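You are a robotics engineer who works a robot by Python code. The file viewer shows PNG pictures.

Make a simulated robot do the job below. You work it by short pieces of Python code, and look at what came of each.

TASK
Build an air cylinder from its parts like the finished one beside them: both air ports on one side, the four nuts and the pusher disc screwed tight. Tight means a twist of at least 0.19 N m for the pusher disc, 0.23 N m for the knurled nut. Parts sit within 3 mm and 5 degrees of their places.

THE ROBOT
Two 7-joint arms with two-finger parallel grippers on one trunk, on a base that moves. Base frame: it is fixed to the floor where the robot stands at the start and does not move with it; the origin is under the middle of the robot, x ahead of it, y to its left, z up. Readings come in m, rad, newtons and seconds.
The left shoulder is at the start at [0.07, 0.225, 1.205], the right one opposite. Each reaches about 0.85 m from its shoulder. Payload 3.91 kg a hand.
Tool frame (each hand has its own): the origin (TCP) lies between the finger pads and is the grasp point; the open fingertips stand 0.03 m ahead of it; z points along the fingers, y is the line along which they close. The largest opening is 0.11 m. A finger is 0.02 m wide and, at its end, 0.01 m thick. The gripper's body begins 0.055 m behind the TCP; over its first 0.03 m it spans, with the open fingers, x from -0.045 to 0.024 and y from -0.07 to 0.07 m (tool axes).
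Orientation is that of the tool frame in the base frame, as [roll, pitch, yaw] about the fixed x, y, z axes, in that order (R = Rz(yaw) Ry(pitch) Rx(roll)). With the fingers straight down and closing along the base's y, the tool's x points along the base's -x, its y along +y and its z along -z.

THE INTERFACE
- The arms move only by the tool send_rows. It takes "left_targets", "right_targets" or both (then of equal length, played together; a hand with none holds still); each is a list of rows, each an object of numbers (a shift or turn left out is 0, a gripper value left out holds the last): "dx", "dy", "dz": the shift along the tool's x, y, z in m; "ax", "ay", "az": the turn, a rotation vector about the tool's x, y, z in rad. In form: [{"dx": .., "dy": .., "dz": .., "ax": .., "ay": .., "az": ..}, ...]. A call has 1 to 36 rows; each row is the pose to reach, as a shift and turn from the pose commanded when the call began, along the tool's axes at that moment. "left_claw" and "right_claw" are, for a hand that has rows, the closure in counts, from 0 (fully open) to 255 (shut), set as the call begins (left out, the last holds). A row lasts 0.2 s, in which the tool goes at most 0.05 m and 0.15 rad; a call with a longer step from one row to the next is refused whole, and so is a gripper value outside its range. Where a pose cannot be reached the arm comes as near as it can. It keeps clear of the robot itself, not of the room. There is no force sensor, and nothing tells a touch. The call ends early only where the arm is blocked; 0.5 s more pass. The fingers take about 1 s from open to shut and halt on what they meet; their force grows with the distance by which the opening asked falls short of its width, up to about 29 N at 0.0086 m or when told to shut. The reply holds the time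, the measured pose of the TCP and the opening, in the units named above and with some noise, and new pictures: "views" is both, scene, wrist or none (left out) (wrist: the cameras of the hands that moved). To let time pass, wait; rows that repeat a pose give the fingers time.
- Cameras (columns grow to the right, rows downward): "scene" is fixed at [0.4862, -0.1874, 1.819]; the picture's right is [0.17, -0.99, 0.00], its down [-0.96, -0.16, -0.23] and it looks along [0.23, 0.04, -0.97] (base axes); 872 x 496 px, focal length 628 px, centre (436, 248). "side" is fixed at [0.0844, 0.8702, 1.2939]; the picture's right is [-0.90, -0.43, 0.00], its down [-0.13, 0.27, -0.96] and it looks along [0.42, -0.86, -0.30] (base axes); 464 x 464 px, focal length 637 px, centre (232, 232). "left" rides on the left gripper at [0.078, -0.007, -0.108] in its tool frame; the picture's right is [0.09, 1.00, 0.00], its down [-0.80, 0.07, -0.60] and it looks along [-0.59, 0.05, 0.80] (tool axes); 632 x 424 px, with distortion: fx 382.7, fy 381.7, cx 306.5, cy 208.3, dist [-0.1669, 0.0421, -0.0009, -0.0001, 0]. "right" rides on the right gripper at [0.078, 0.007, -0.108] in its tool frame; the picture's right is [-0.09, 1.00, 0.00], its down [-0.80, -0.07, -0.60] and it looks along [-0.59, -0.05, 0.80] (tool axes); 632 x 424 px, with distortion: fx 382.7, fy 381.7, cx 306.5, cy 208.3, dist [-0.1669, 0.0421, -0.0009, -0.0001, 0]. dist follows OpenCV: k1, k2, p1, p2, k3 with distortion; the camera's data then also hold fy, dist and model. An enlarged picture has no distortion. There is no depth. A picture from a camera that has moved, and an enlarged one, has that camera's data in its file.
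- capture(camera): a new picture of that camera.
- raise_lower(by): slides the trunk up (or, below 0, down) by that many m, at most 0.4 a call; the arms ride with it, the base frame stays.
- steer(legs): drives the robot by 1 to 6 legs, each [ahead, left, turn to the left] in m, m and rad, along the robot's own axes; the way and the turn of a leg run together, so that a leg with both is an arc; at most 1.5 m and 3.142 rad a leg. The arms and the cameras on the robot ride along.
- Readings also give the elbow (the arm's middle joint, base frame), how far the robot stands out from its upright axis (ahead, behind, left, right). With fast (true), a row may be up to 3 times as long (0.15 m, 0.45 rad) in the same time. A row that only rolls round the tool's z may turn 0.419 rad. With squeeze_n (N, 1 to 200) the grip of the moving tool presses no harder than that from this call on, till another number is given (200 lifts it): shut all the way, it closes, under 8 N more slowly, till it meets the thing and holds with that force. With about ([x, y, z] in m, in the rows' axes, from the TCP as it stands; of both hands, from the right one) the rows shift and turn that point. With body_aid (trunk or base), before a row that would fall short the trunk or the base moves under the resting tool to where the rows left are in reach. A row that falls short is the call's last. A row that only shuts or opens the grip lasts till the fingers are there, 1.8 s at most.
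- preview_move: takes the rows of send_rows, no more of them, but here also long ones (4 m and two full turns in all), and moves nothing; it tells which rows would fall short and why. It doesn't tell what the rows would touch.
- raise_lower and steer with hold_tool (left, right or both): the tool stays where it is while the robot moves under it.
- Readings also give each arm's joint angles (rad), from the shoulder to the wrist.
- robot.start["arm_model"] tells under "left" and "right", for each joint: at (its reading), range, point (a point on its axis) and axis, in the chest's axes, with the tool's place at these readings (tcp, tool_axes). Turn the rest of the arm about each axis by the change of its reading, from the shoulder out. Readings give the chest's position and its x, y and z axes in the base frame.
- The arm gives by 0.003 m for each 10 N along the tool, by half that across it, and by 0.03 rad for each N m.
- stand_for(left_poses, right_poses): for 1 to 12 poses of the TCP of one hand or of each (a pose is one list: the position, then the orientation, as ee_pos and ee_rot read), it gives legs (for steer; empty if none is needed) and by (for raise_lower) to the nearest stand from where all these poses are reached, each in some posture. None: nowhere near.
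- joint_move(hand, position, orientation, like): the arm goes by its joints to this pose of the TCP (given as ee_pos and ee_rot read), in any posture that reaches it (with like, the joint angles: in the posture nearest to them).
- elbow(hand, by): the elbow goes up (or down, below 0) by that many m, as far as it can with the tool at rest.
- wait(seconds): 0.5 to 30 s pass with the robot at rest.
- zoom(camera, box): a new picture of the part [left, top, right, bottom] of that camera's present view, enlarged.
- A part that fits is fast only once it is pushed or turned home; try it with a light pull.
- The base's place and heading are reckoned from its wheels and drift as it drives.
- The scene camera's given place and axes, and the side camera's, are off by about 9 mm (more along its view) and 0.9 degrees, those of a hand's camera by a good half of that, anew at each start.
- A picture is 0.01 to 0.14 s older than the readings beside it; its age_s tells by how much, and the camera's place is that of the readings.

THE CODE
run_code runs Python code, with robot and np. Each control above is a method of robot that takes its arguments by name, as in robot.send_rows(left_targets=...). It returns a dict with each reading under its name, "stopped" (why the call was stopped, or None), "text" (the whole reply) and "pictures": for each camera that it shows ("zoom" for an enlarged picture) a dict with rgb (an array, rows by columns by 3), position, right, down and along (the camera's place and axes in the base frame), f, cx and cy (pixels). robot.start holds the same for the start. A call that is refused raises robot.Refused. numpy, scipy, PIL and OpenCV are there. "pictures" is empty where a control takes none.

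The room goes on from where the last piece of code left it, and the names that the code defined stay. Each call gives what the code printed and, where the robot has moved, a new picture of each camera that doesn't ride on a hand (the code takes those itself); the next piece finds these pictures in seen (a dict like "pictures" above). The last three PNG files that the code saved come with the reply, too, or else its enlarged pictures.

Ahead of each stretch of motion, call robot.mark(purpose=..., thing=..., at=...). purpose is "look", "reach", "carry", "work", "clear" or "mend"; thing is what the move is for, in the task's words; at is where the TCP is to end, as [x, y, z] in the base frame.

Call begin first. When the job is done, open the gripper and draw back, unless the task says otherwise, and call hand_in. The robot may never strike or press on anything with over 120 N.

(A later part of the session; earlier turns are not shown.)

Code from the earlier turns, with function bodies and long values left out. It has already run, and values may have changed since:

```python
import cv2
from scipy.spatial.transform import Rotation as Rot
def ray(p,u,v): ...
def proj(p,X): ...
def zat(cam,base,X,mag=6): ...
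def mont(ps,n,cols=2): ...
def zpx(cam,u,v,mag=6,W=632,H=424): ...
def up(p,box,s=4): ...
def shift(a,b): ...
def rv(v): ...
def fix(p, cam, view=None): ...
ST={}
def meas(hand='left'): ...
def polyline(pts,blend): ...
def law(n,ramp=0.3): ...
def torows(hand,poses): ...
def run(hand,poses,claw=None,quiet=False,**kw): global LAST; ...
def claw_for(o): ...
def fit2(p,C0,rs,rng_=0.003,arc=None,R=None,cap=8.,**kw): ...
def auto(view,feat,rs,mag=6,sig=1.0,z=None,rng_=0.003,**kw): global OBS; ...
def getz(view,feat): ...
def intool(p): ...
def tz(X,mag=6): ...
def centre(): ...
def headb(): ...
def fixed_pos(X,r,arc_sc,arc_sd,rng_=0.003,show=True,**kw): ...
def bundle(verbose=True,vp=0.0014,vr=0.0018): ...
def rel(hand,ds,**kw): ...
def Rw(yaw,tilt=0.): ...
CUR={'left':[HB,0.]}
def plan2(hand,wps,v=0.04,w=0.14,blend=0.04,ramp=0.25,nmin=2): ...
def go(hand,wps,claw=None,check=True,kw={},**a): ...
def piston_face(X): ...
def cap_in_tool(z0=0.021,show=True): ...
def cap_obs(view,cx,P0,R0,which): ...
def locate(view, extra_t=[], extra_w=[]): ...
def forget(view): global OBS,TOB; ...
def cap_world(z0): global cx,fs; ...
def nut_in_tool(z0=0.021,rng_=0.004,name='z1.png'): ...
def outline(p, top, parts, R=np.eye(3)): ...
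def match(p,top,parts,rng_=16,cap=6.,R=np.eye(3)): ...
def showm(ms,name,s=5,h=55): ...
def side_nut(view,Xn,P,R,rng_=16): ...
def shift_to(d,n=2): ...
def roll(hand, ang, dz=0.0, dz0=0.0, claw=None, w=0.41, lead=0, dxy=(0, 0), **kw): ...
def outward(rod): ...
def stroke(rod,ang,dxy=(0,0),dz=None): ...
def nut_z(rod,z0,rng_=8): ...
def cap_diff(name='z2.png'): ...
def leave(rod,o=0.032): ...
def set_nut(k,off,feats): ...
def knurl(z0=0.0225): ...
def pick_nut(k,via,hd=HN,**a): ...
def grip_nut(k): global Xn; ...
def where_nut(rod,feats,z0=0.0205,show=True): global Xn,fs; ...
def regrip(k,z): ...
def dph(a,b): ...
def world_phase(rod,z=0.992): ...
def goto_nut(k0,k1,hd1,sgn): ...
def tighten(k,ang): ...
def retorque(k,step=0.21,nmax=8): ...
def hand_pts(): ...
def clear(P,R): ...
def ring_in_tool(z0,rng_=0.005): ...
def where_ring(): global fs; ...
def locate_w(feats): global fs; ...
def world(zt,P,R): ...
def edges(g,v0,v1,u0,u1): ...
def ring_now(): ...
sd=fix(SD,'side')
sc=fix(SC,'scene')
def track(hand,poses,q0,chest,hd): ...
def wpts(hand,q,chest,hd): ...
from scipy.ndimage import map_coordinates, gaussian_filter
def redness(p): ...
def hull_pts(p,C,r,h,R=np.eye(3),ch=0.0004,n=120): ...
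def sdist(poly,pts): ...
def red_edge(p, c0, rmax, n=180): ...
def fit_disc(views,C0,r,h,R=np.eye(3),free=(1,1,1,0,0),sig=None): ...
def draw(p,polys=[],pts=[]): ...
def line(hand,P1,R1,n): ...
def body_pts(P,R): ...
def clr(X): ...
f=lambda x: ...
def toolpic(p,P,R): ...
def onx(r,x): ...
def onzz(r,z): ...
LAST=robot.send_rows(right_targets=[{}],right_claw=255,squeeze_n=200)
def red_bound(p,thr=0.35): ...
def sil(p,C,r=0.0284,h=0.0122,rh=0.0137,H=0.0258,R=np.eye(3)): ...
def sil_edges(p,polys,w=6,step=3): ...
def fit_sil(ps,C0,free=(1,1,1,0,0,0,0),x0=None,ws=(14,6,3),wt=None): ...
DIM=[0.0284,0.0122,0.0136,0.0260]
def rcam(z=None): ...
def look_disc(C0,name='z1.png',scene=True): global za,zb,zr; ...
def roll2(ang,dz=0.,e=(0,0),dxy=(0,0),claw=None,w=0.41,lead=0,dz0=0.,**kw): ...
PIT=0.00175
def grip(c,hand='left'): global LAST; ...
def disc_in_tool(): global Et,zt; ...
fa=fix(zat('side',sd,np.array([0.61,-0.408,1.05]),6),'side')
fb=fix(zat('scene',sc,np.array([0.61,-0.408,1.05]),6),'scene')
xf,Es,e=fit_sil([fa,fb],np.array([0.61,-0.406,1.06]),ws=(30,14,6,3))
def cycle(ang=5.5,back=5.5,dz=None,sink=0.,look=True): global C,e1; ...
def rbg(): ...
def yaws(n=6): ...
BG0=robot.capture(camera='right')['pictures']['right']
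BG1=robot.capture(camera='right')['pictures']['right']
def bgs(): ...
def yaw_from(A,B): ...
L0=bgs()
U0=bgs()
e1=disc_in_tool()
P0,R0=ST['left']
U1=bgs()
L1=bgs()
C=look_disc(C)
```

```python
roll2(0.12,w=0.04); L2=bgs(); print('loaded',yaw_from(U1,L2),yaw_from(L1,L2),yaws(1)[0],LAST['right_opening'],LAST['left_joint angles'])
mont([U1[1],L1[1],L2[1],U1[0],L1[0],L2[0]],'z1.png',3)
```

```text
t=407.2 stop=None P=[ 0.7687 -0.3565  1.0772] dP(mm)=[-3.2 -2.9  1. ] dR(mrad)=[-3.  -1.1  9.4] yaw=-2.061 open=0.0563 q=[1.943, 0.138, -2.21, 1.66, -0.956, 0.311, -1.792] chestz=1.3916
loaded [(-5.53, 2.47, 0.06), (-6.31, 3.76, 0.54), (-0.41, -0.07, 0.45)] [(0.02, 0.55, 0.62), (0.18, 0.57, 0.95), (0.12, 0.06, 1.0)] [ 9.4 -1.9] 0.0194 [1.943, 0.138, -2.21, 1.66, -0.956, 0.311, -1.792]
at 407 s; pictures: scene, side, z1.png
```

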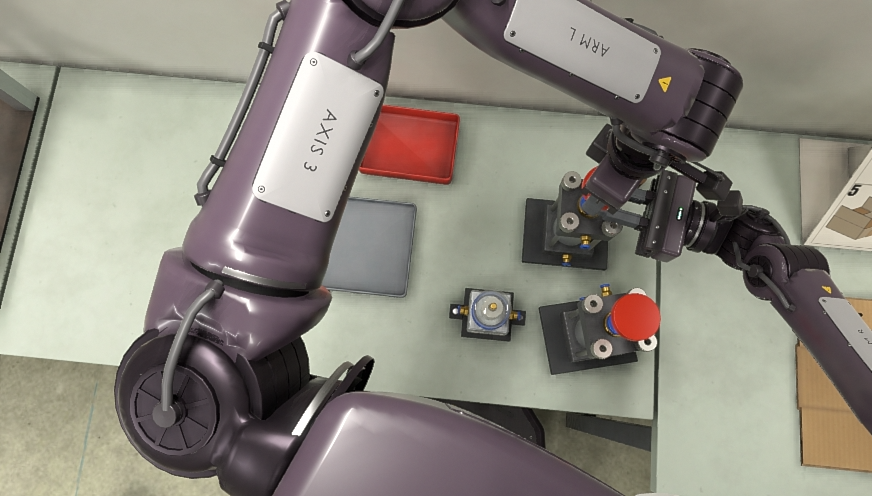

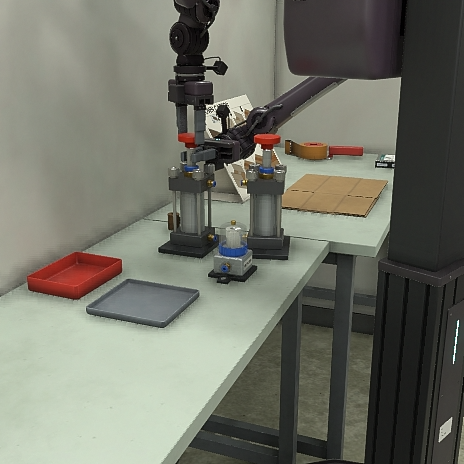

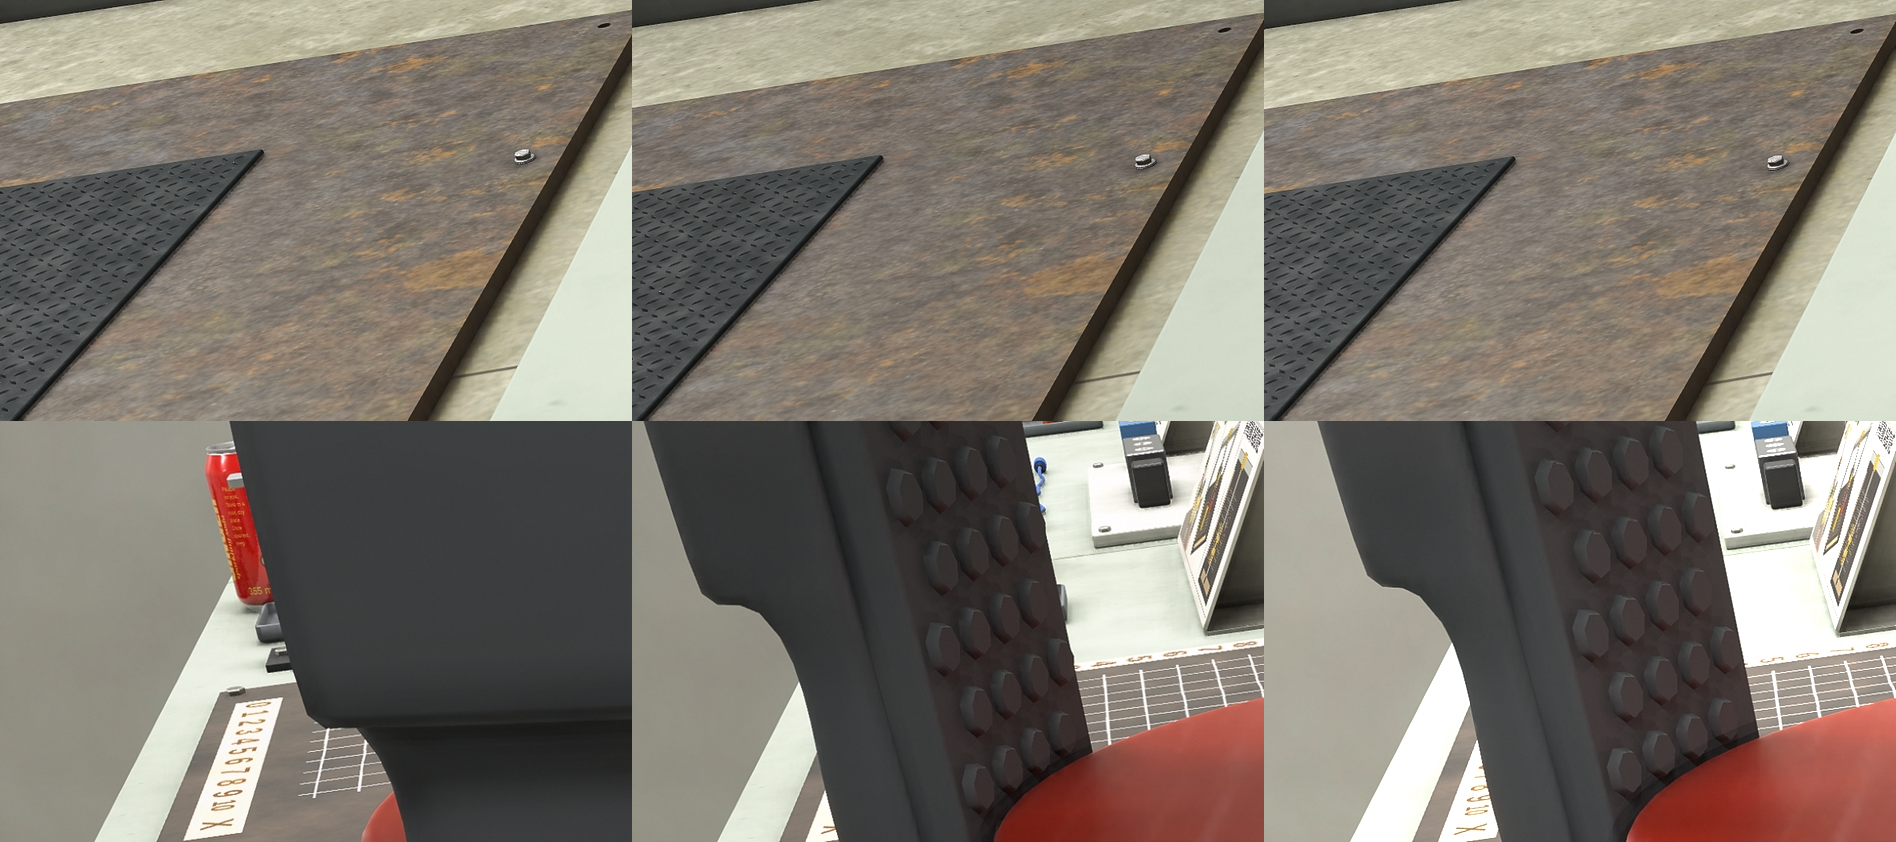

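```python
P0,R0=ST['left']
angs=[0.04,0.12,0.22,0.32,0.40,0.45,0.49,0.52,0.53]; dzs=[0.0015,0.003,0.004]+[0.004]*6
run('left',[(P0-np.array([0,0,z]),R0@rv([0,0,a_])) for a_,z in zip(angs,dzs)]); CUR['left'][0]-=angs[-1]
L3=bgs(); print('right cam vs unloaded',yaw_from(U1,L3)[1],'vs before',yaw_from(L2,L3)[1],yaws(1)[0],LAST['right_opening'],LAST['right_ee_pos'])
C=look_disc(C); disc_in_tool()
WL=[robot.capture(camera='left')['pictures']['left']]+[zpx('left',u,v,3) for u,v in((110,75),(520,75),(110,190),(520,200))]
mont(WL,'z2.png',3)
```

```text
t=409.2 stop=None P=[ 0.7701 -0.3556  1.0763] dP(mm)=[-1.7 -2.   4.1] dR(mrad)=[-1.5 -2.6 14.4] yaw=-2.586 open=0.0563 q=[1.967, 0.115, -2.251, 1.662, -0.909, 0.332, -2.293] chestz=1.3936
right cam vs unloaded (-0.03, -0.26, 0.23) vs before (-5.66, -0.07, 0.63) [14.4 -6.7] 0.0194 [0.7684, -0.3717, 1.0118]
disc [ 0.77   -0.3551  1.0608] off mm [0.16 0.44] hub bottom 1.0348 e 0.24 [86, 112]
disc in tool mm [ 0.05 -0.24 14.87] 0.22
at 409 s; pictures: scene, side, z1.png, z2.png
```

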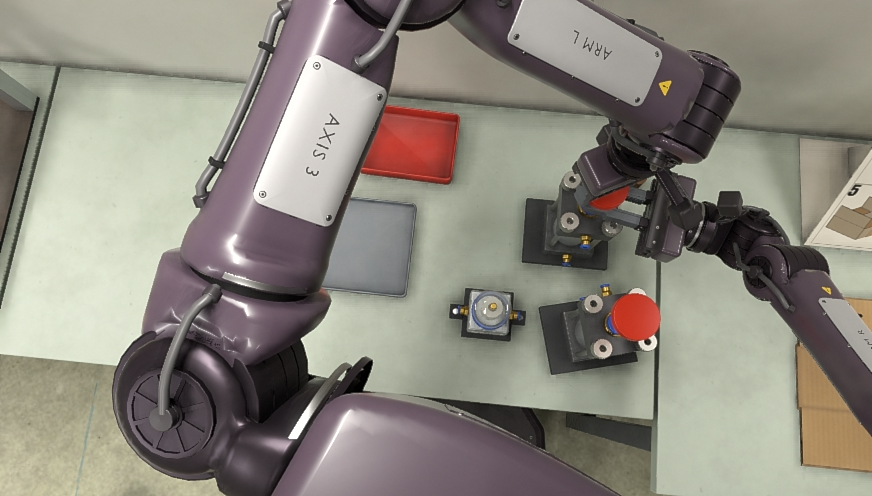

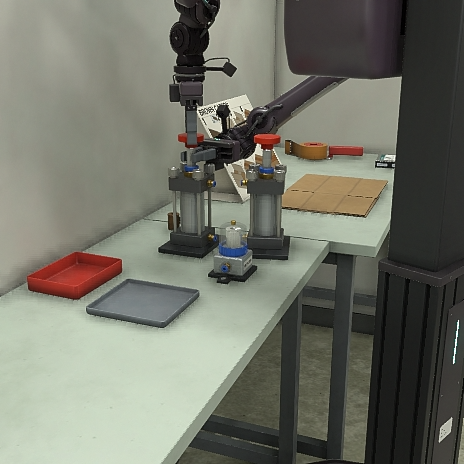

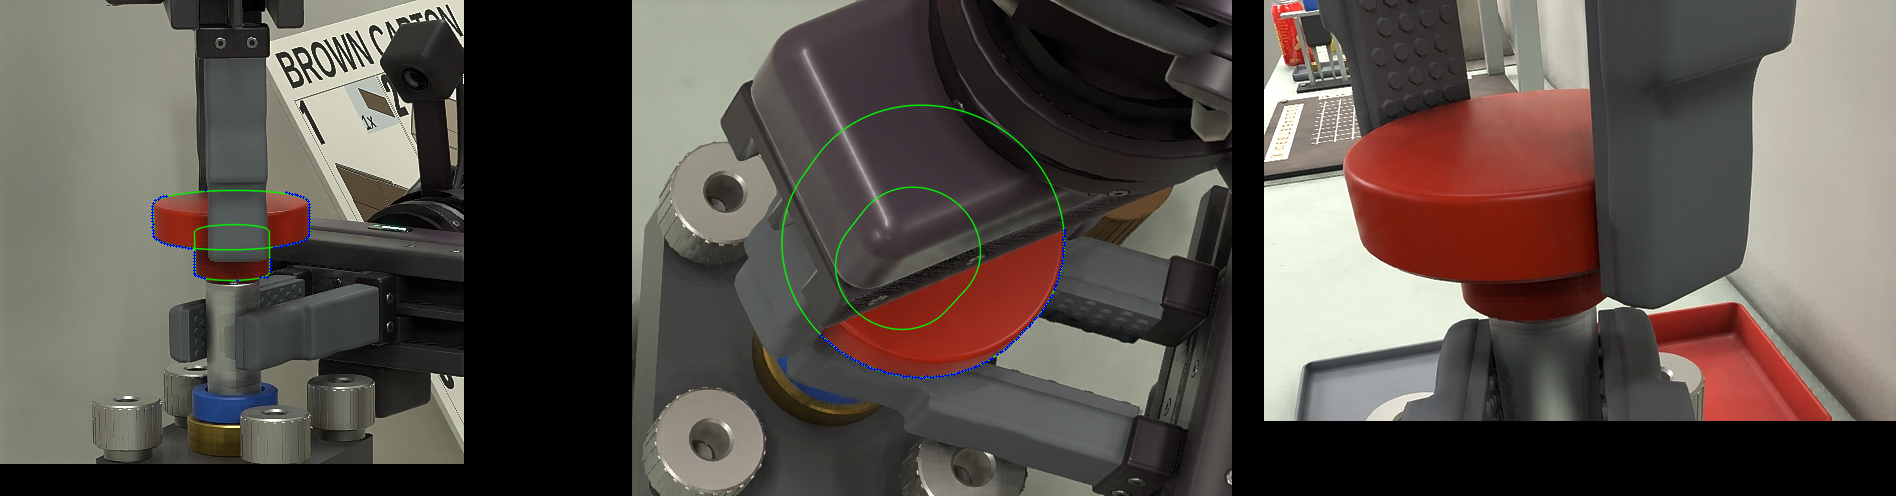

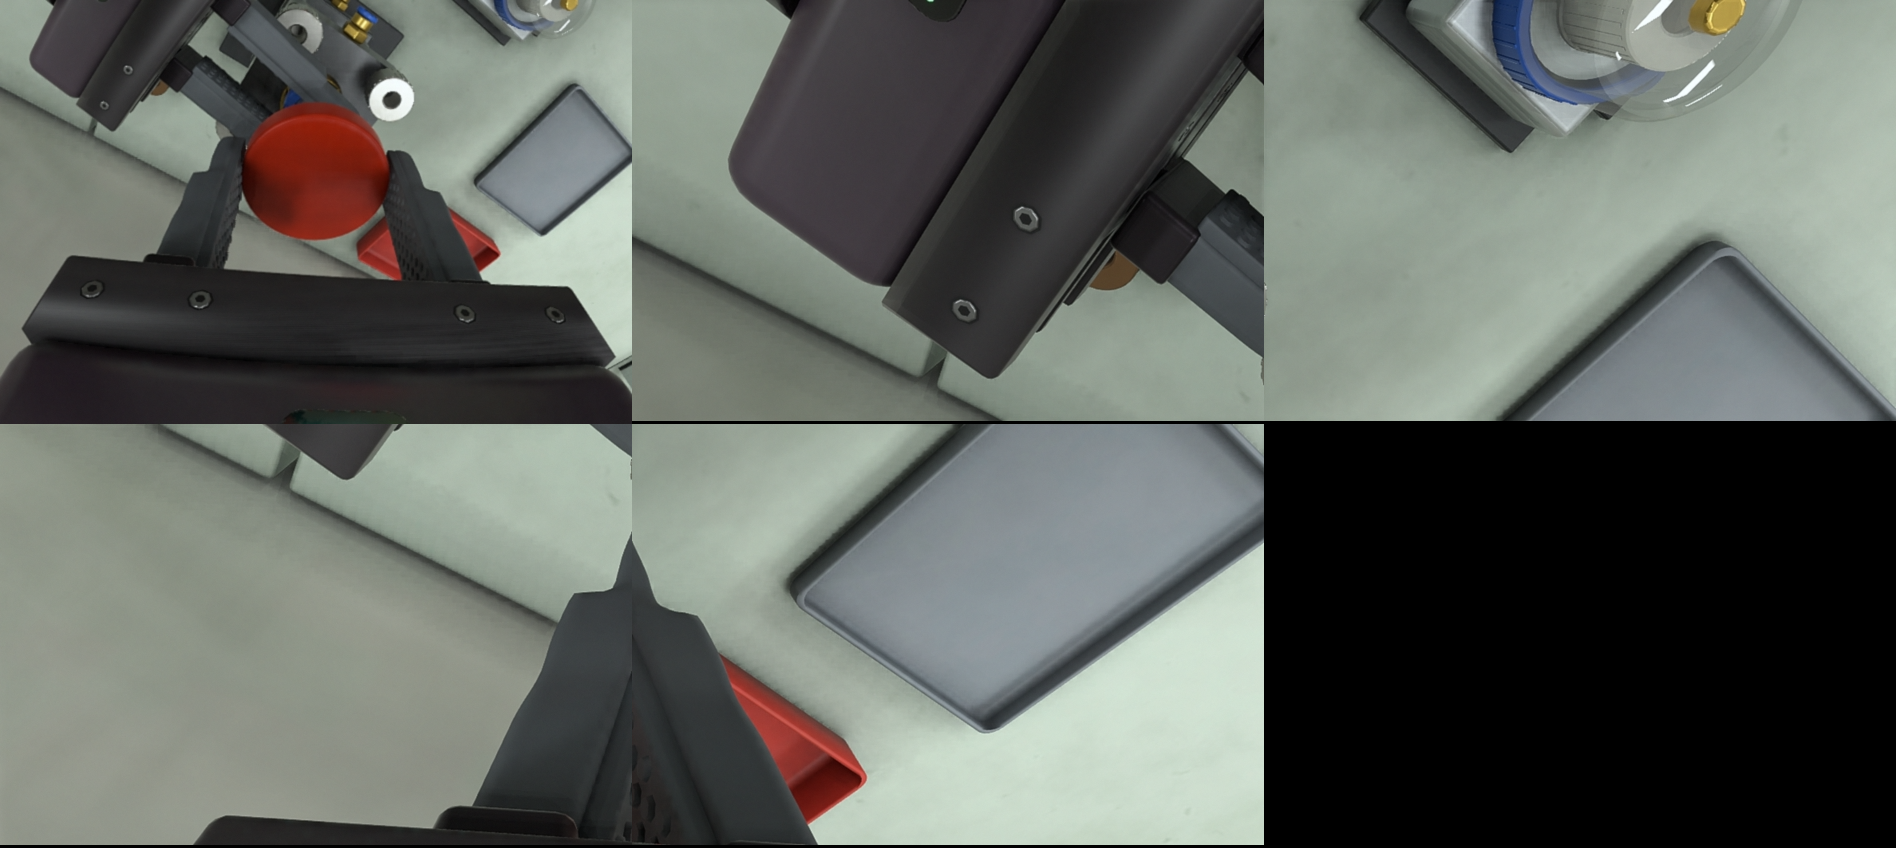

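```python
def avgz(f,n=4):
    zs_=[f() for i in range(n)]; q=dict(zs_[0]); q['f32']=np.mean([z['rgb'].astype(np.float32) for z in zs_],0); return q
def hp(z,k=6,s=12):
    g=z['f32']; g=gaussian_filter(g,(1,1,0)); return np.clip(128+k*(g-gaussian_filter(g,(s,s,0))),0,255).astype(np.uint8)
def snap():
    return dict(rod=avgz(lambda:zpx('right',303,165,6)),rod2=avgz(lambda:zpx('right',305,235,6)),disc=avgz(lambda:zpx('left',316,175,3)),side=avgz(lambda:zat('side',sd,np.array([0.77,-0.3555,1.03]),6)),pist=avgz(lambda:zat('side',sd,np.array([0.77,-0.3555,0.87]),6)),bg=bgs(),yaw=yaws(1)[0])
S0=snap()
mont([S0['rod'],S0['disc'],S0['pist'],hp(S0['rod']),hp(S0['disc'],10),hp(S0['pist'])],'z1.png',3)
```

```text
at 409 s; pictures: z1.png
```

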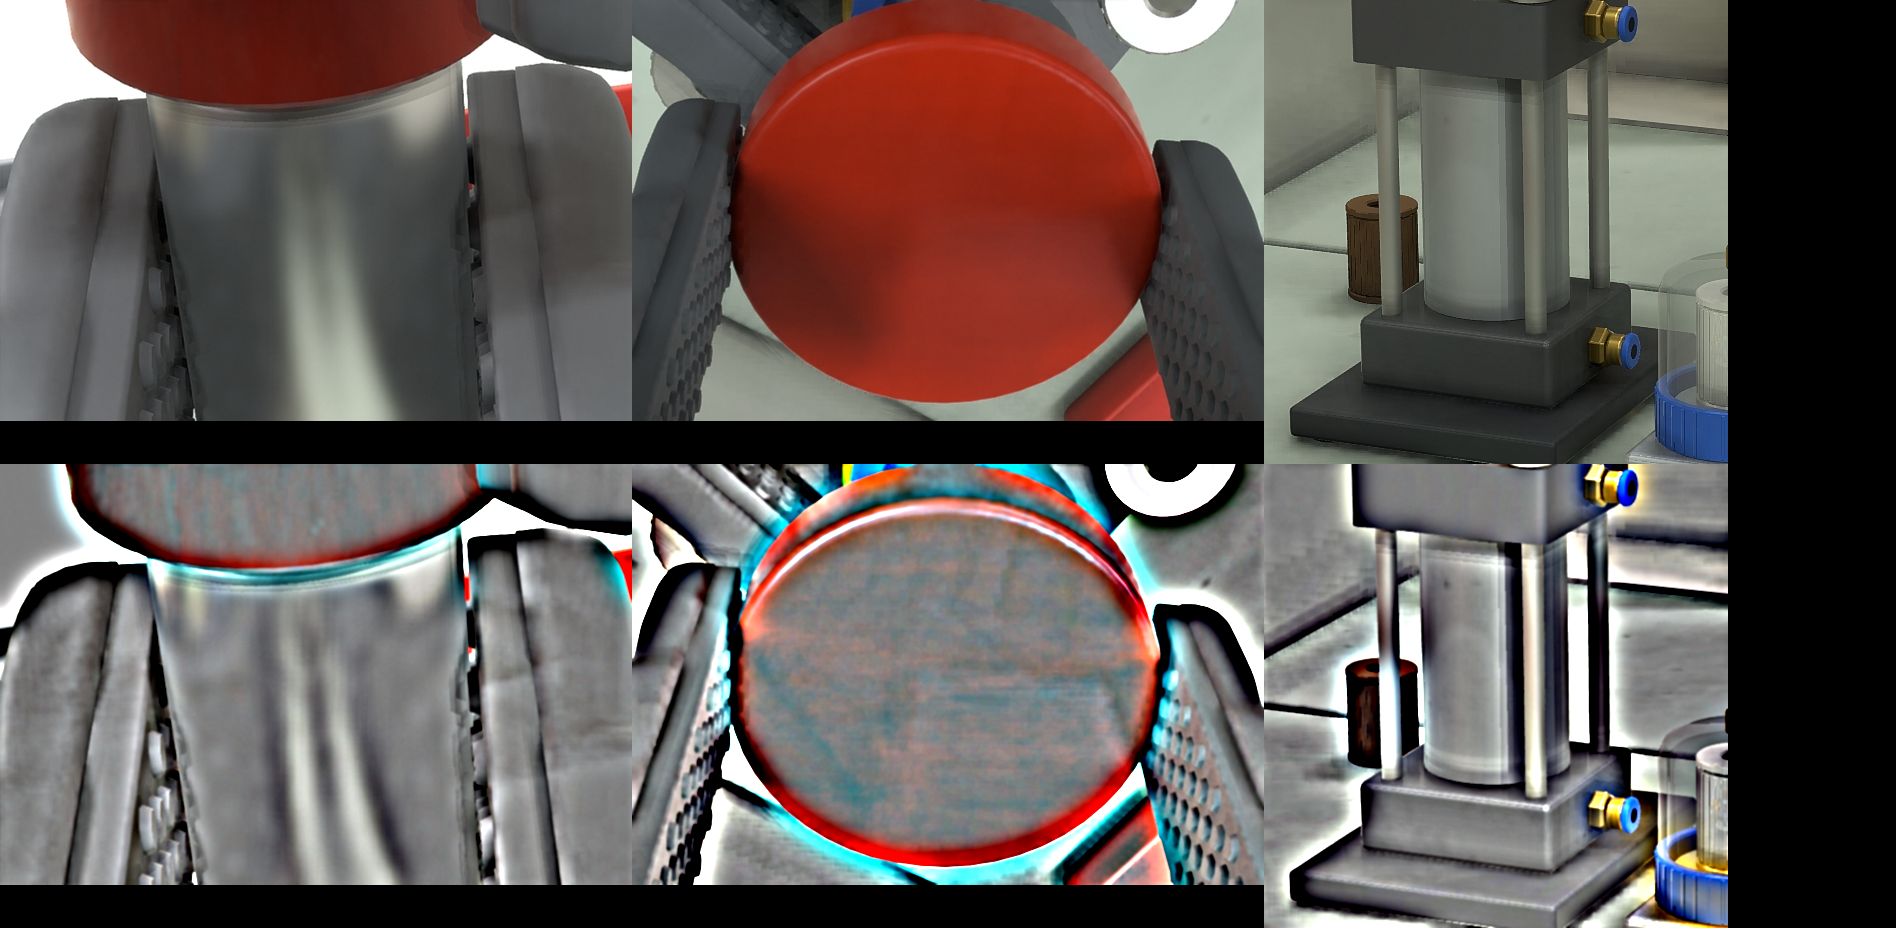

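```python
P0,R0=ST['left']
angs=[0.04,0.12,0.22,0.31,0.37,0.41,0.44,0.45]
run('left',[(P0,R0@rv([0,0,a_])) for a_ in angs]); CUR['left'][0]-=angs[-1]
S1=snap(); print('right cam vs before',yaw_from(S0['bg'],S1['bg'])[1],S0['yaw'],S1['yaw'],LAST['right_opening'])
def prof(z,u0=270,u1=330):
    g=z['f32']; out=[]
    for u in range(u0,u1,2):
        col=g[70:160,u]; red=(col[:,0]-col[:,1]); t=(red[:15].mean()+red[-30:].mean())/2; k=np.argmax(red<t); v=k-1+(red[k-1]-t)/(red[k-1]-red[k])
        out.append((70+v,np.interp(v+np.arange(-6,30,0.25),np.arange(90),col[:,1:].mean(1))))
    return np.mean([o[0] for o in out]),np.mean([o[1] for o in out],0)
v0,p0=prof(S0['rod']); v1,p1=prof(S1['rod']); print(v0,v1); print(np.round(p0[::4]).astype(int)); print(np.round(p1[::4]).astype(int))
mont([S0['rod'],S1['rod'],hp(S0['disc'],10),hp(S0['rod']),hp(S1['rod']),hp(S1['disc'],10)],'z1.png',3)
```

```text
t=411.0 stop=None P=[ 0.7693 -0.3552  1.0761] dP(mm)=[-2.5 -1.6  4. ] dR(mrad)=[-2.7 -0.9  8.2] yaw=-3.042 open=0.0563 q=[2.021, 0.075, -2.323, 1.676, -0.817, 0.372, -2.7] chestz=1.3935
right cam vs before (0.35, -0.15, 0.96) [14.4 -6.7] [ 8.2 -6. ] 0.0197
103.4370603920892 69.17919717431069
[18 18 18 22 36 50 54 55 54 48 44 43 45 51 56 57 56 55 55 56 60 68 72 75 79 79 77 78 82 84 83 82 82 82 82 82]
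[89 89 89 89 89 89 89 89 89 89 89 88 88 88 88 88 88 88 87 87 87 87 87 87 86 86 86 86 86 85 85 85 84 84 84 84]
at 411 s; pictures: scene, side, z1.png
```

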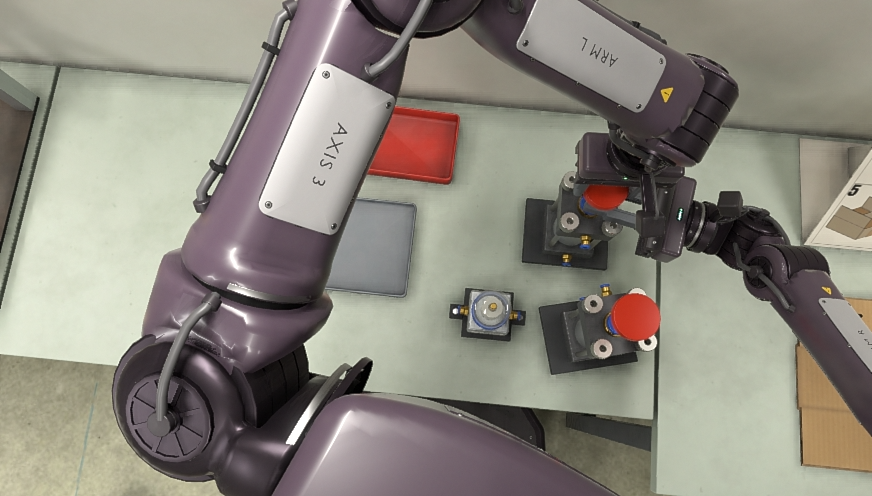

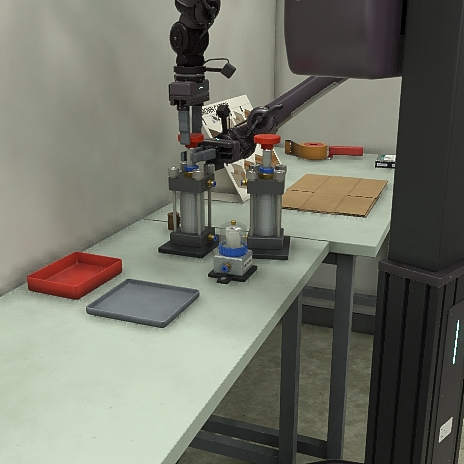

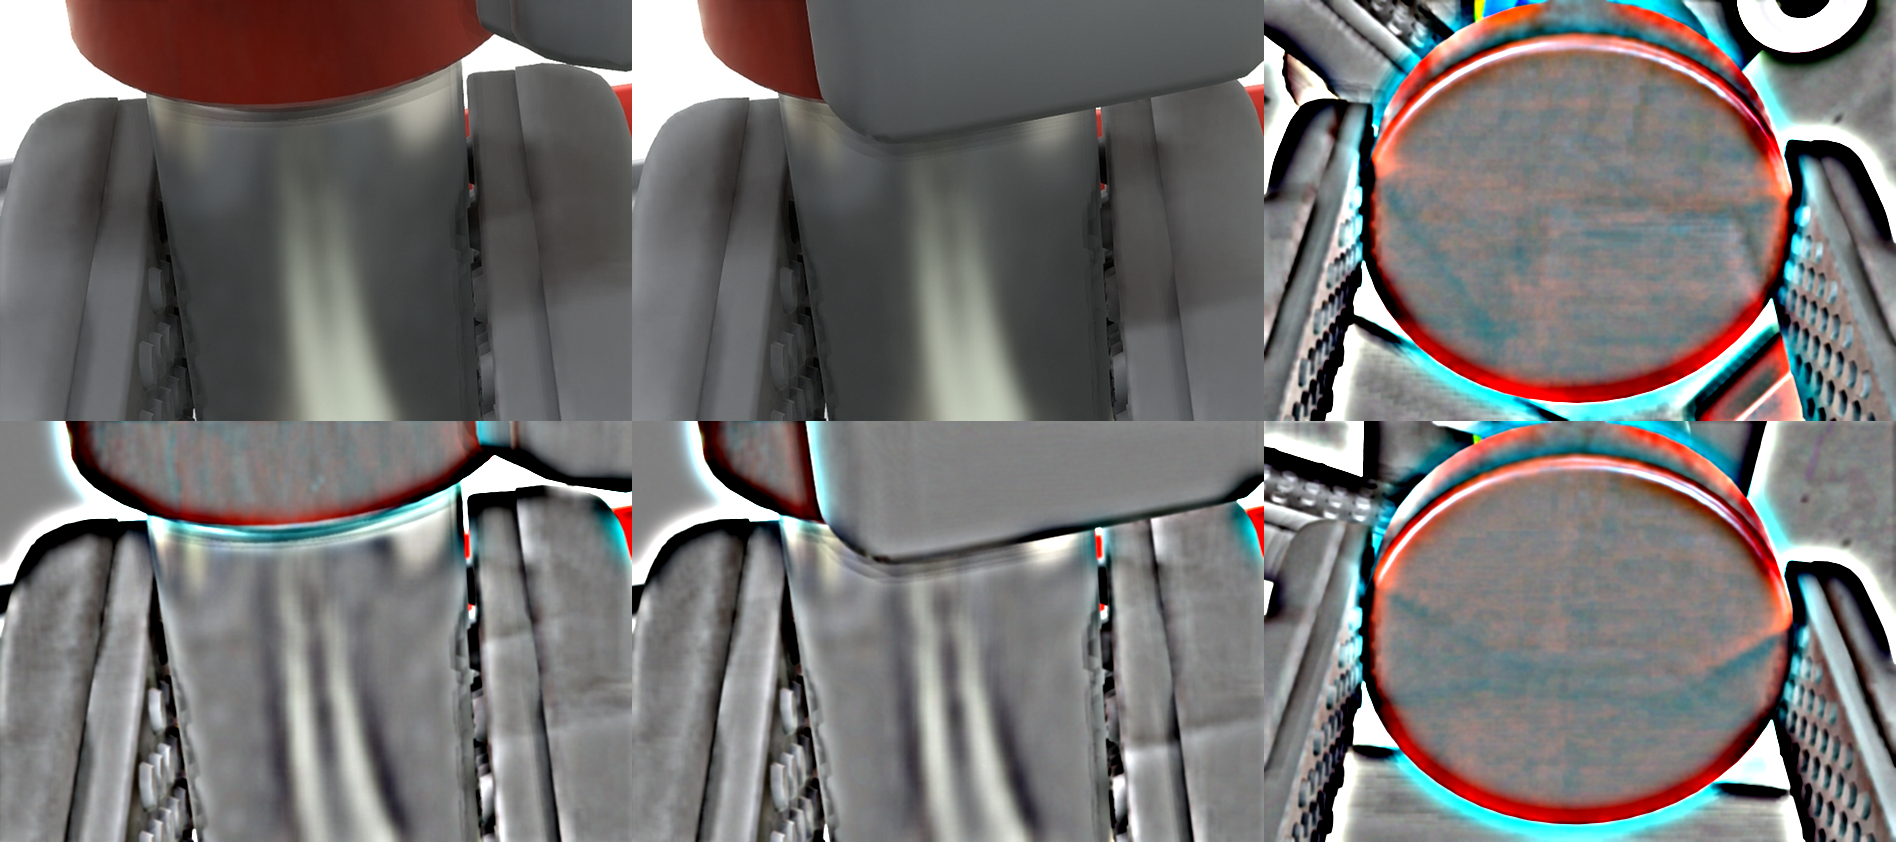

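```python
def edge_v(z,us,v0,v1,chan=lambda c:c[:,1]):
    g=z['f32']; out=[]
    for u in us:
        c=chan(g[v0:v1,u]); gr=np.abs(np.gradient(gaussian_filter(c,0.8))); k=gr.argmax(); lo=max(k-3,0); w=gr[lo:k+4]**2; out.append(v0+np.arange(lo,lo+len(w))@w/w.sum())
    return np.array(out)
us=range(90,145,3)
print('hub edge dv px',np.round(edge_v(S1['rod'],us,30,96)-edge_v(S0['rod'],us,30,96),2))
print('hub left du',[round(float(edge_v(dict(f32=S1['rod']['f32'].transpose(1,0,2)),[v],55,90)[0]-edge_v(dict(f32=S0['rod']['f32'].transpose(1,0,2)),[v],55,90)[0]),2) for v in(3,8,14,20)])
print('finger top dv',np.round(edge_v(S1['rod'],range(70,110,6),85,115)-edge_v(S0['rod'],range(70,110,6),85,115),2))
print('ring region',shift(S0['rod2']['rgb'][150:],S1['rod2']['rgb'][150:]))
for S in(S0,S1):
    z=fix(S['side'],'side'); x,Es,e=fit_sil([z],C,free=(1,0,1,0,0,0,0),ws=(5,3)); print(np.round(x[:3],5),len(Es[0]))
mont([S0['rod2'],S1['rod2'],S0['side'],S1['side']],'z1.png',2)
```

```text
hub edge dv px [-0.42 -0.32 -0.01 -0.17 -0.1  -0.49 -0.33 -0.3  -0.69 -0.54 -0.7  -0.4   0.01 -0.28  0.03 -0.04 -0.34 -0.45 -0.74]
hub left du [-0.37, -0.54, -0.05, 0.37]
finger top dv [ 0.03 -0.02 -0.01 -0.08 -0.06  0.12  0.  ]
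ring region ((-0.00043805144196085166, -0.5628164588414108), 0.8682056480397781)
[ 0.77   -0.3551  1.0608] 86
[ 0.77   -0.3551  1.0609] 86
at 411 s; pictures: z1.png
```

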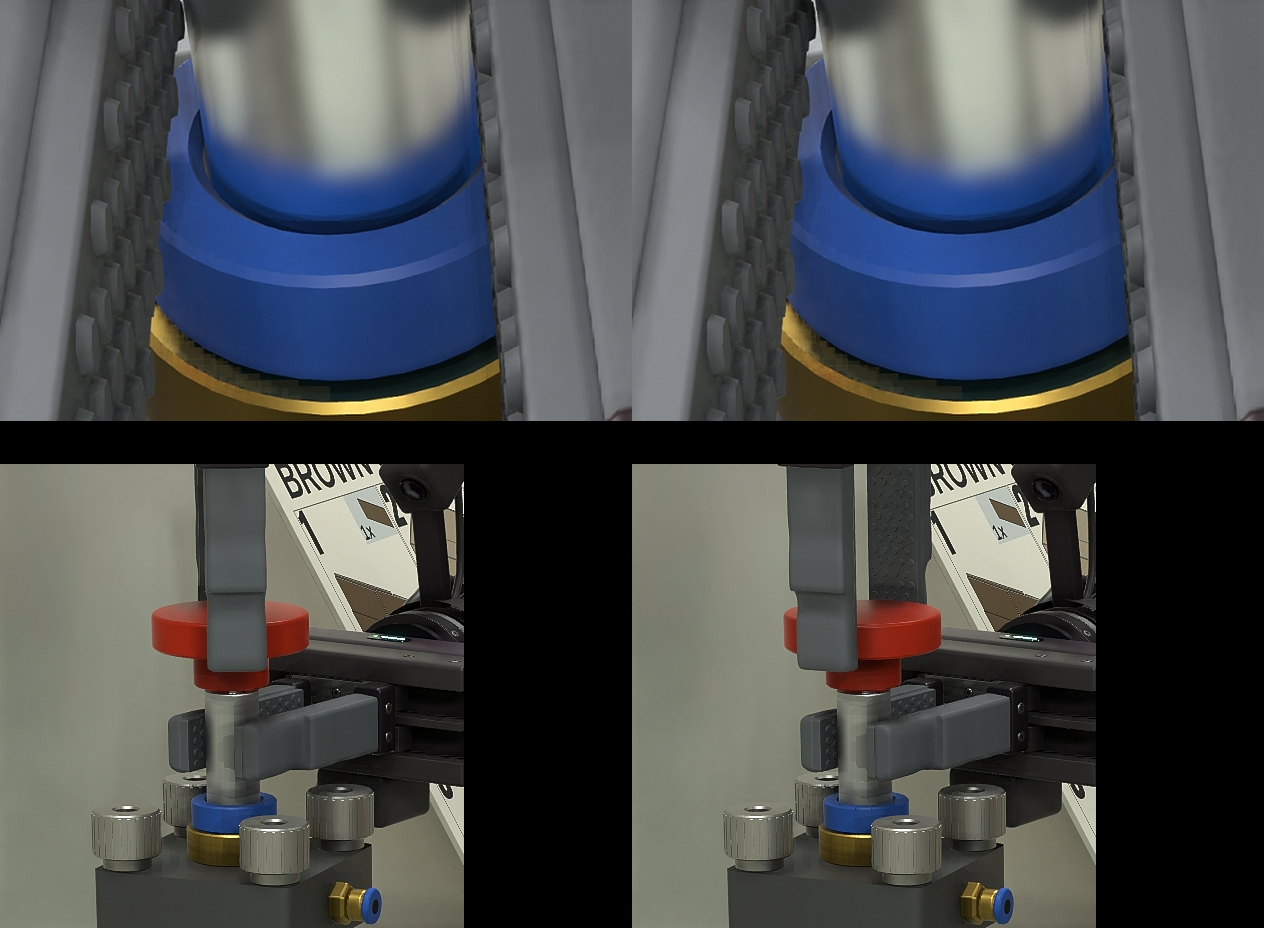

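```python
robot.mark(purpose='clear',thing='pusher disc and piston rod',at=[0.73,-0.22,1.18])
P0,R0=ST['left']; ps=[(P0+[0,0,0.003],R0),(P0+[0,0,0.004],R0),(P0+[0,0,0.004],R0)]
LAST=robot.send_rows(left_targets=torows('left',ps),right_targets=[{}]*3,left_claw=claw_for(0.075),right_claw=claw_for(0.04)); ST['left']=ps[-1]
print(LAST['left_opening'],LAST['right_opening'],LAST['stopped'],yaws(1)[0])
U2=bgs()
# pure rotation of the right camera from the far floor
def rot_far(a_,b_):
    ga=cv2.cvtColor(a_['rgb'],cv2.COLOR_RGB2GRAY);gb=cv2.cvtColor(b_['rgb'],cv2.COLOR_RGB2GRAY)
    p=cv2.goodFeaturesToTrack(ga[:, :480],200,0.02,12); q,st,_=cv2.calcOpticalFlowPyrLK(ga,gb,p,None,winSize=(31,31),maxLevel=4); ok=st[:,0]==1
    d0=np.array([ray(a_,*u)[1] for u in p[ok,0]]); d1=np.array([ray(a_,*u)[1] for u in q[ok,0]])
    az=np.arctan2(d1[:,1],d1[:,0])-np.arctan2(d0[:,1],d0[:,0]); el=np.arcsin(d1[:,2])-np.arcsin(d0[:,2]); return np.round(np.median(az)*1000,2),np.round(np.median(el)*1000,2),ok.sum()
print('spring-back of right hand (mrad az, el)',rot_far(S1['bg'][1],U2[1]),' earlier',rot_far(L0[1],U0[1]),rot_far(L1[1],U1[1]))
C=look_disc(C)
```

```text
0.0754 0.0407 None [-2.1 -0.3]
spring-back of right hand (mrad az, el) (np.float64(-8.64), np.float64(-1.11), np.int64(193))  earlier (np.float64(-4.39), np.float64(1.03), np.int64(200)) (np.float64(-5.67), np.float64(0.75), np.int64(200))
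disc [ 0.7697 -0.3549  1.061 ] off mm [-0.06  0.58] hub bottom 1.035 e 0.2 [68, 139]
at 412 s; pictures: scene, side, z1.png
```

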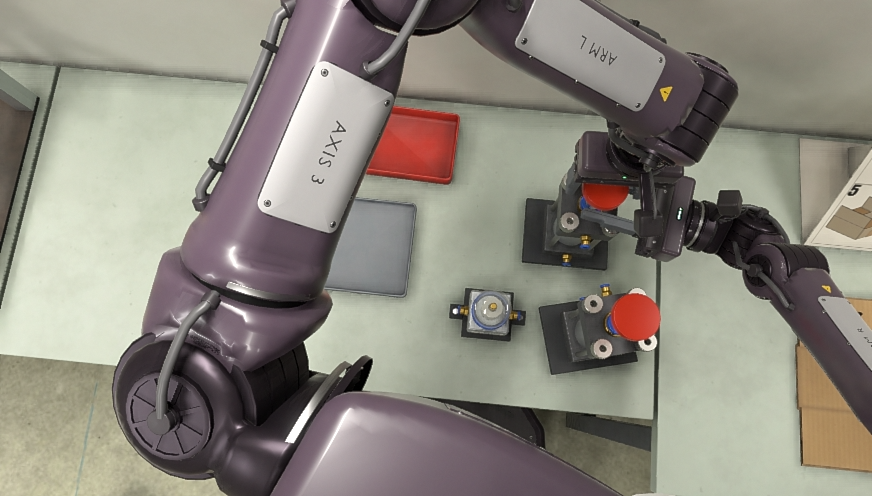

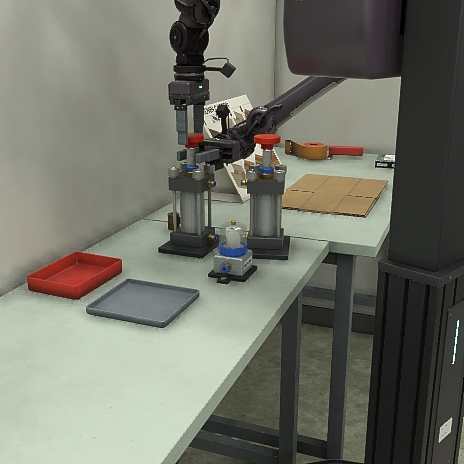

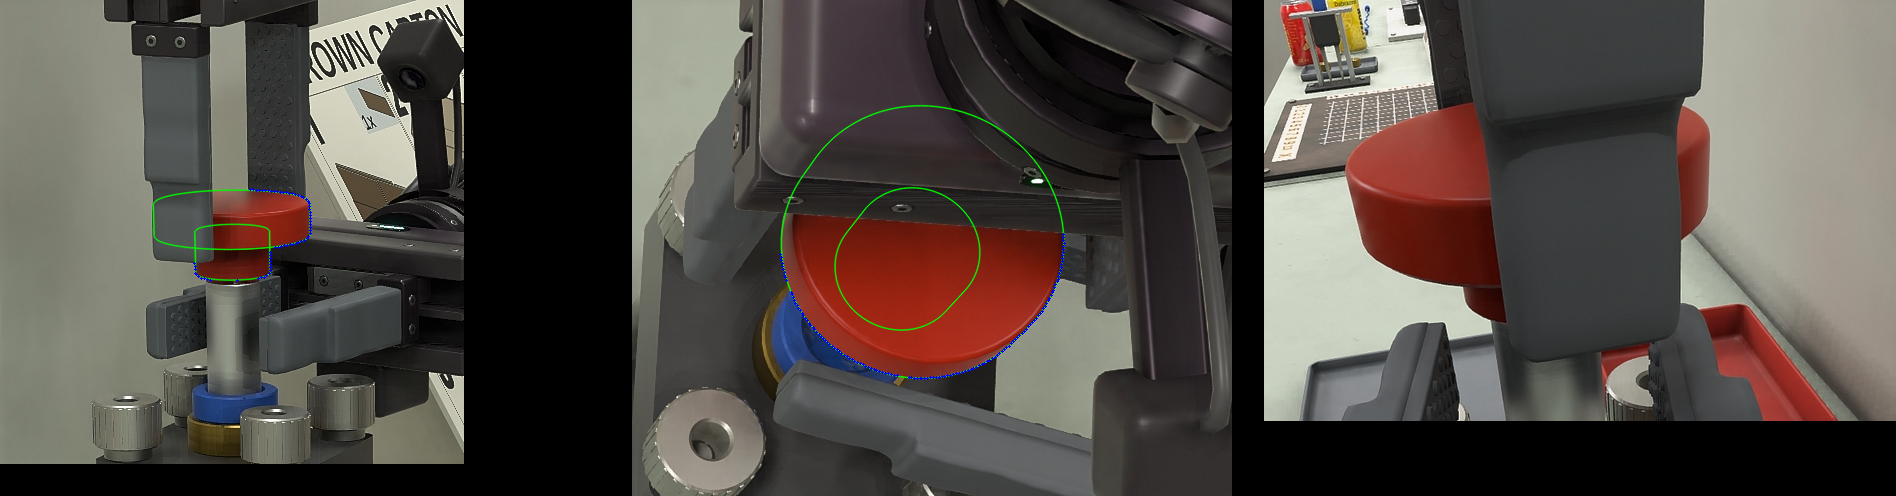

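```python
Pl,Rl=ST['left']; Pr,Rr_=ST['right']
def along(pts,n,blend):
    pl,_=polyline([np.array(p) for p in pts],blend); s=np.r_[0,np.cumsum(np.linalg.norm(np.diff(pl,axis=0),axis=1)+1e-9)]; u=law(n,0.3)
    return np.stack([np.interp(u*s[-1],s,pl[:,i]) for i in range(3)],1)
n=8
pl_=[(p,Rl) for p in along([Pl,Pl+[0,0,0.06],Pl+[-0.02,0.13,0.10]],n,0.025)]
pr_=[(p,Rr_) for p in along([Pr,Pr-Rr_[:,2]*0.075,Pr-Rr_[:,2]*0.11+[-0.01,0,0.045]],n,0.02)]
print(np.round([p for p,_ in pl_]-Pl,3)); print(np.round([p for p,_ in pr_]-Pr,3))
t=robot.preview_move(left_targets=torows('left',pl_),right_targets=torows('right',pr_))['text']; print(t)
if 'short' not in t:
    LAST=robot.send_rows(left_targets=torows('left',pl_),right_targets=torows('right',pr_),left_claw=0,right_claw=claw_for(0.07)); ST['left']=pl_[-1]; ST['right']=pr_[-1]; print(LAST['text'])
a=zat('side',sd,np.array([0.77,-0.3555,1.0]),6); b=zat('side',sd,np.array([0.61,-0.408,1.01]),6); c=zat('side',sd,np.array([0.69,-0.38,0.93]),2.6)
mont([a,b,c],'z1.png',3); mont([zat('scene',sc,np.array([0.70,-0.38,0.95]),2.2),robot.capture(camera='right')['pictures']['right']],'z2.png')
```

```text
[[ 0.     0.     0.007]
 [ 0.     0.     0.031]
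 [-0.002  0.01   0.06 ]
 [-0.006  0.04   0.072]
 [-0.011  0.071  0.082]
 [-0.016  0.101  0.091]
 [-0.019  0.124  0.098]
 [-0.02   0.13   0.1  ]]
[[-0.001 -0.004  0.   ]
 [-0.003 -0.021  0.   ]
 [-0.005 -0.043  0.   ]
 [-0.008 -0.065  0.001]
 [-0.013 -0.083  0.012]
 [-0.018 -0.097  0.029]
 [-0.022 -0.107  0.042]
 [-0.023 -0.109  0.045]]
every row is in reach
time_s: 414.0
left_ee_pos: [0.7523, -0.226, 1.1744]
left_ee_rot: [-3.14, 0.001, -3.053]
left_opening: 0.1099
left_joint angles: [2.391, 0.508, -2.356, 2.138, -0.935, 0.422, -2.798]
left_elbow: [0.6897, 0.0311, 1.5788]
right_ee_pos: [0.7455, -0.4822, 1.0591]
right_ee_rot: [-0.675, -1.565, -1.014]
right_opening: 0.0696
right_joint angles: [1.035, 0.768, -1.691, 1.203, -0.159, 1.318, -2.349]
right_elbow: [0.43, -0.701, 1.2742]
left joints allow a turn about the tool's z of: [0.175, -5.934]
right joints allow a turn about the tool's z of: [6.283, -1.92]
trunk travel left (down, up): [-0.886, 0.054]
robot x, y, heading: [0.3171, -0.2228, -0.337]
stands out: [0.589, 0.265, 0.434, 0.487]
chest position: [0.3265, -0.2231, 1.3918]
chest axes: [[0.9431, -0.3326, -0.0044], [0.3326, 0.9431, 0.0006], [0.0039, -0.002, 1.0]]
at 414 s; pictures: scene, side, z1.png, z2.png
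```

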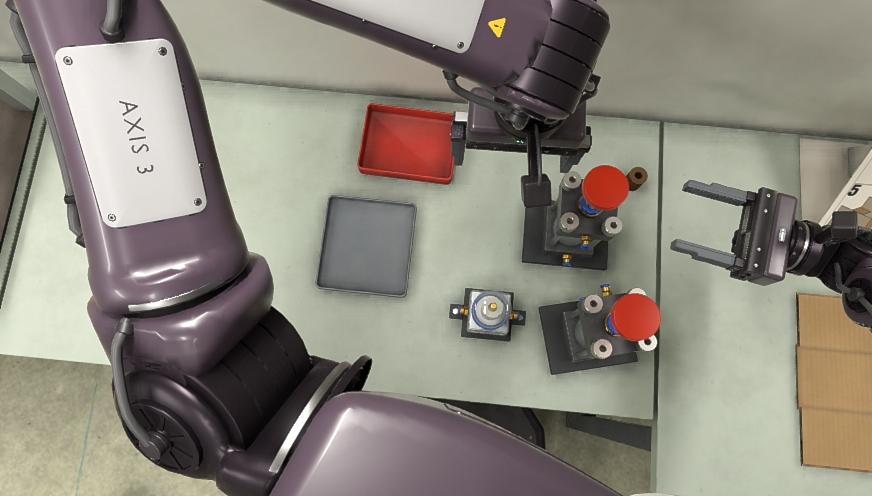

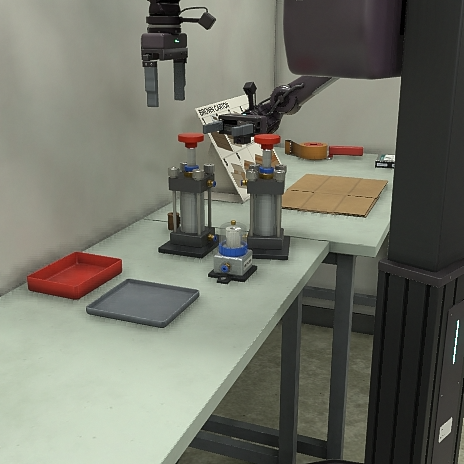

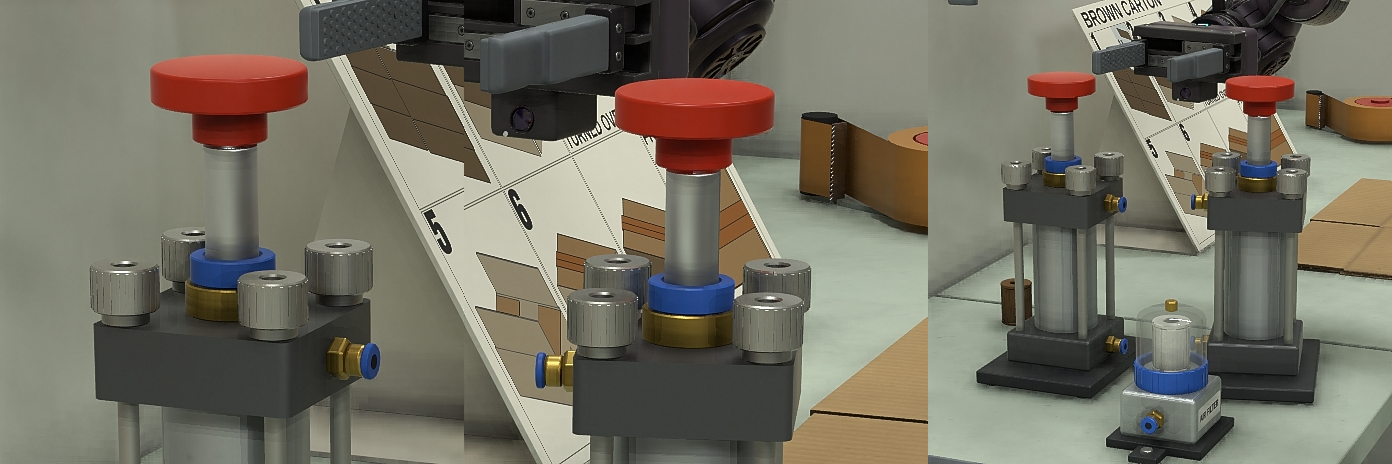

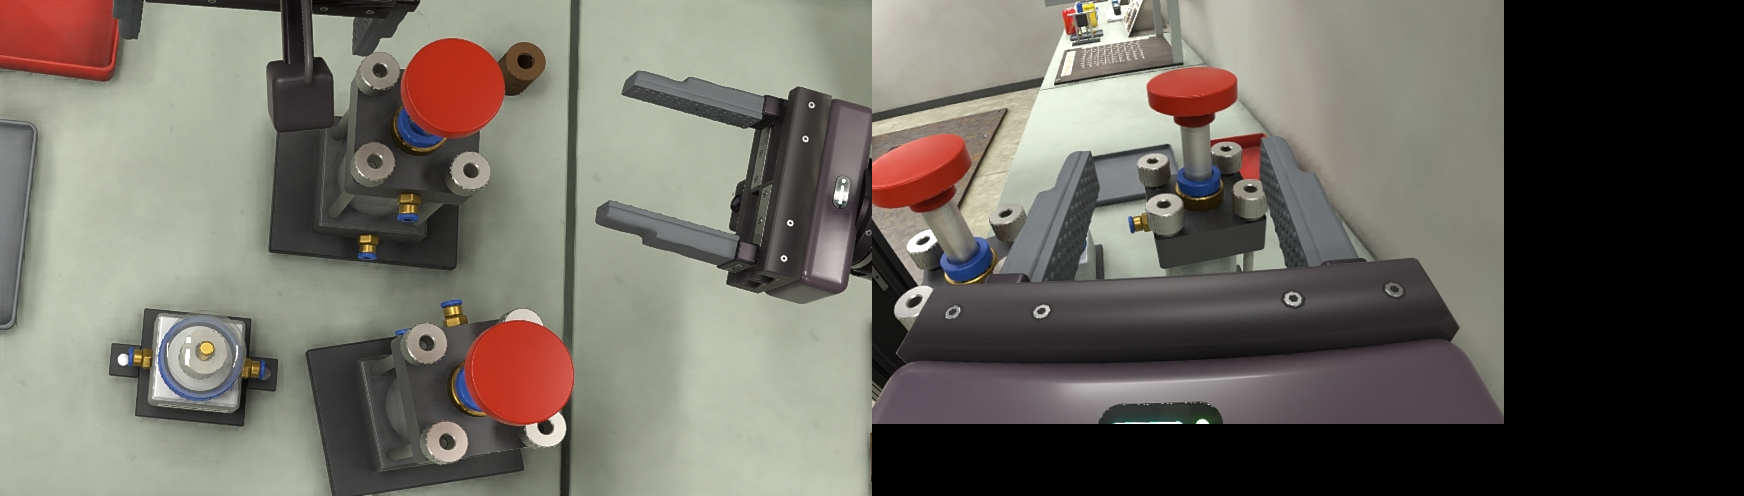

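```python
za=fix(zat('side',sd,np.array([0.77,-0.3555,1.03]),6),'side'); zb=fix(zat('scene',sc,np.array([0.77,-0.3555,1.03]),6),'scene')
x,Es,e=fit_sil([za,zb],C); print('my disc',np.round(x[:3],4),'finished',np.round(xf[:3],4))
fa=fix(zat('side',sd,np.array([0.612,-0.408,1.03]),6),'side')
u,v=proj(za,[0.77,-0.3555,1.01])[0].astype(int); u2,v2=proj(fa,[0.612,-0.4088,1.01])[0].astype(int)
mont([up(za,(u-150,v-150,u+150,v+130),3),up(fa,(u2-150,v2-150,u2+150,v2+130),3)],'z1.png')
s0=robot.start['pictures']; mont([s0['scene'],robot.capture(camera='scene')['pictures']['scene'],s0['side'],robot.capture(camera='side')['pictures']['side']],'z2.png')
```

```text
my disc [ 0.7698 -0.3547  1.0612] finished [ 0.6121 -0.4088  1.0612]
at 414 s; pictures: z1.png, z2.png
```

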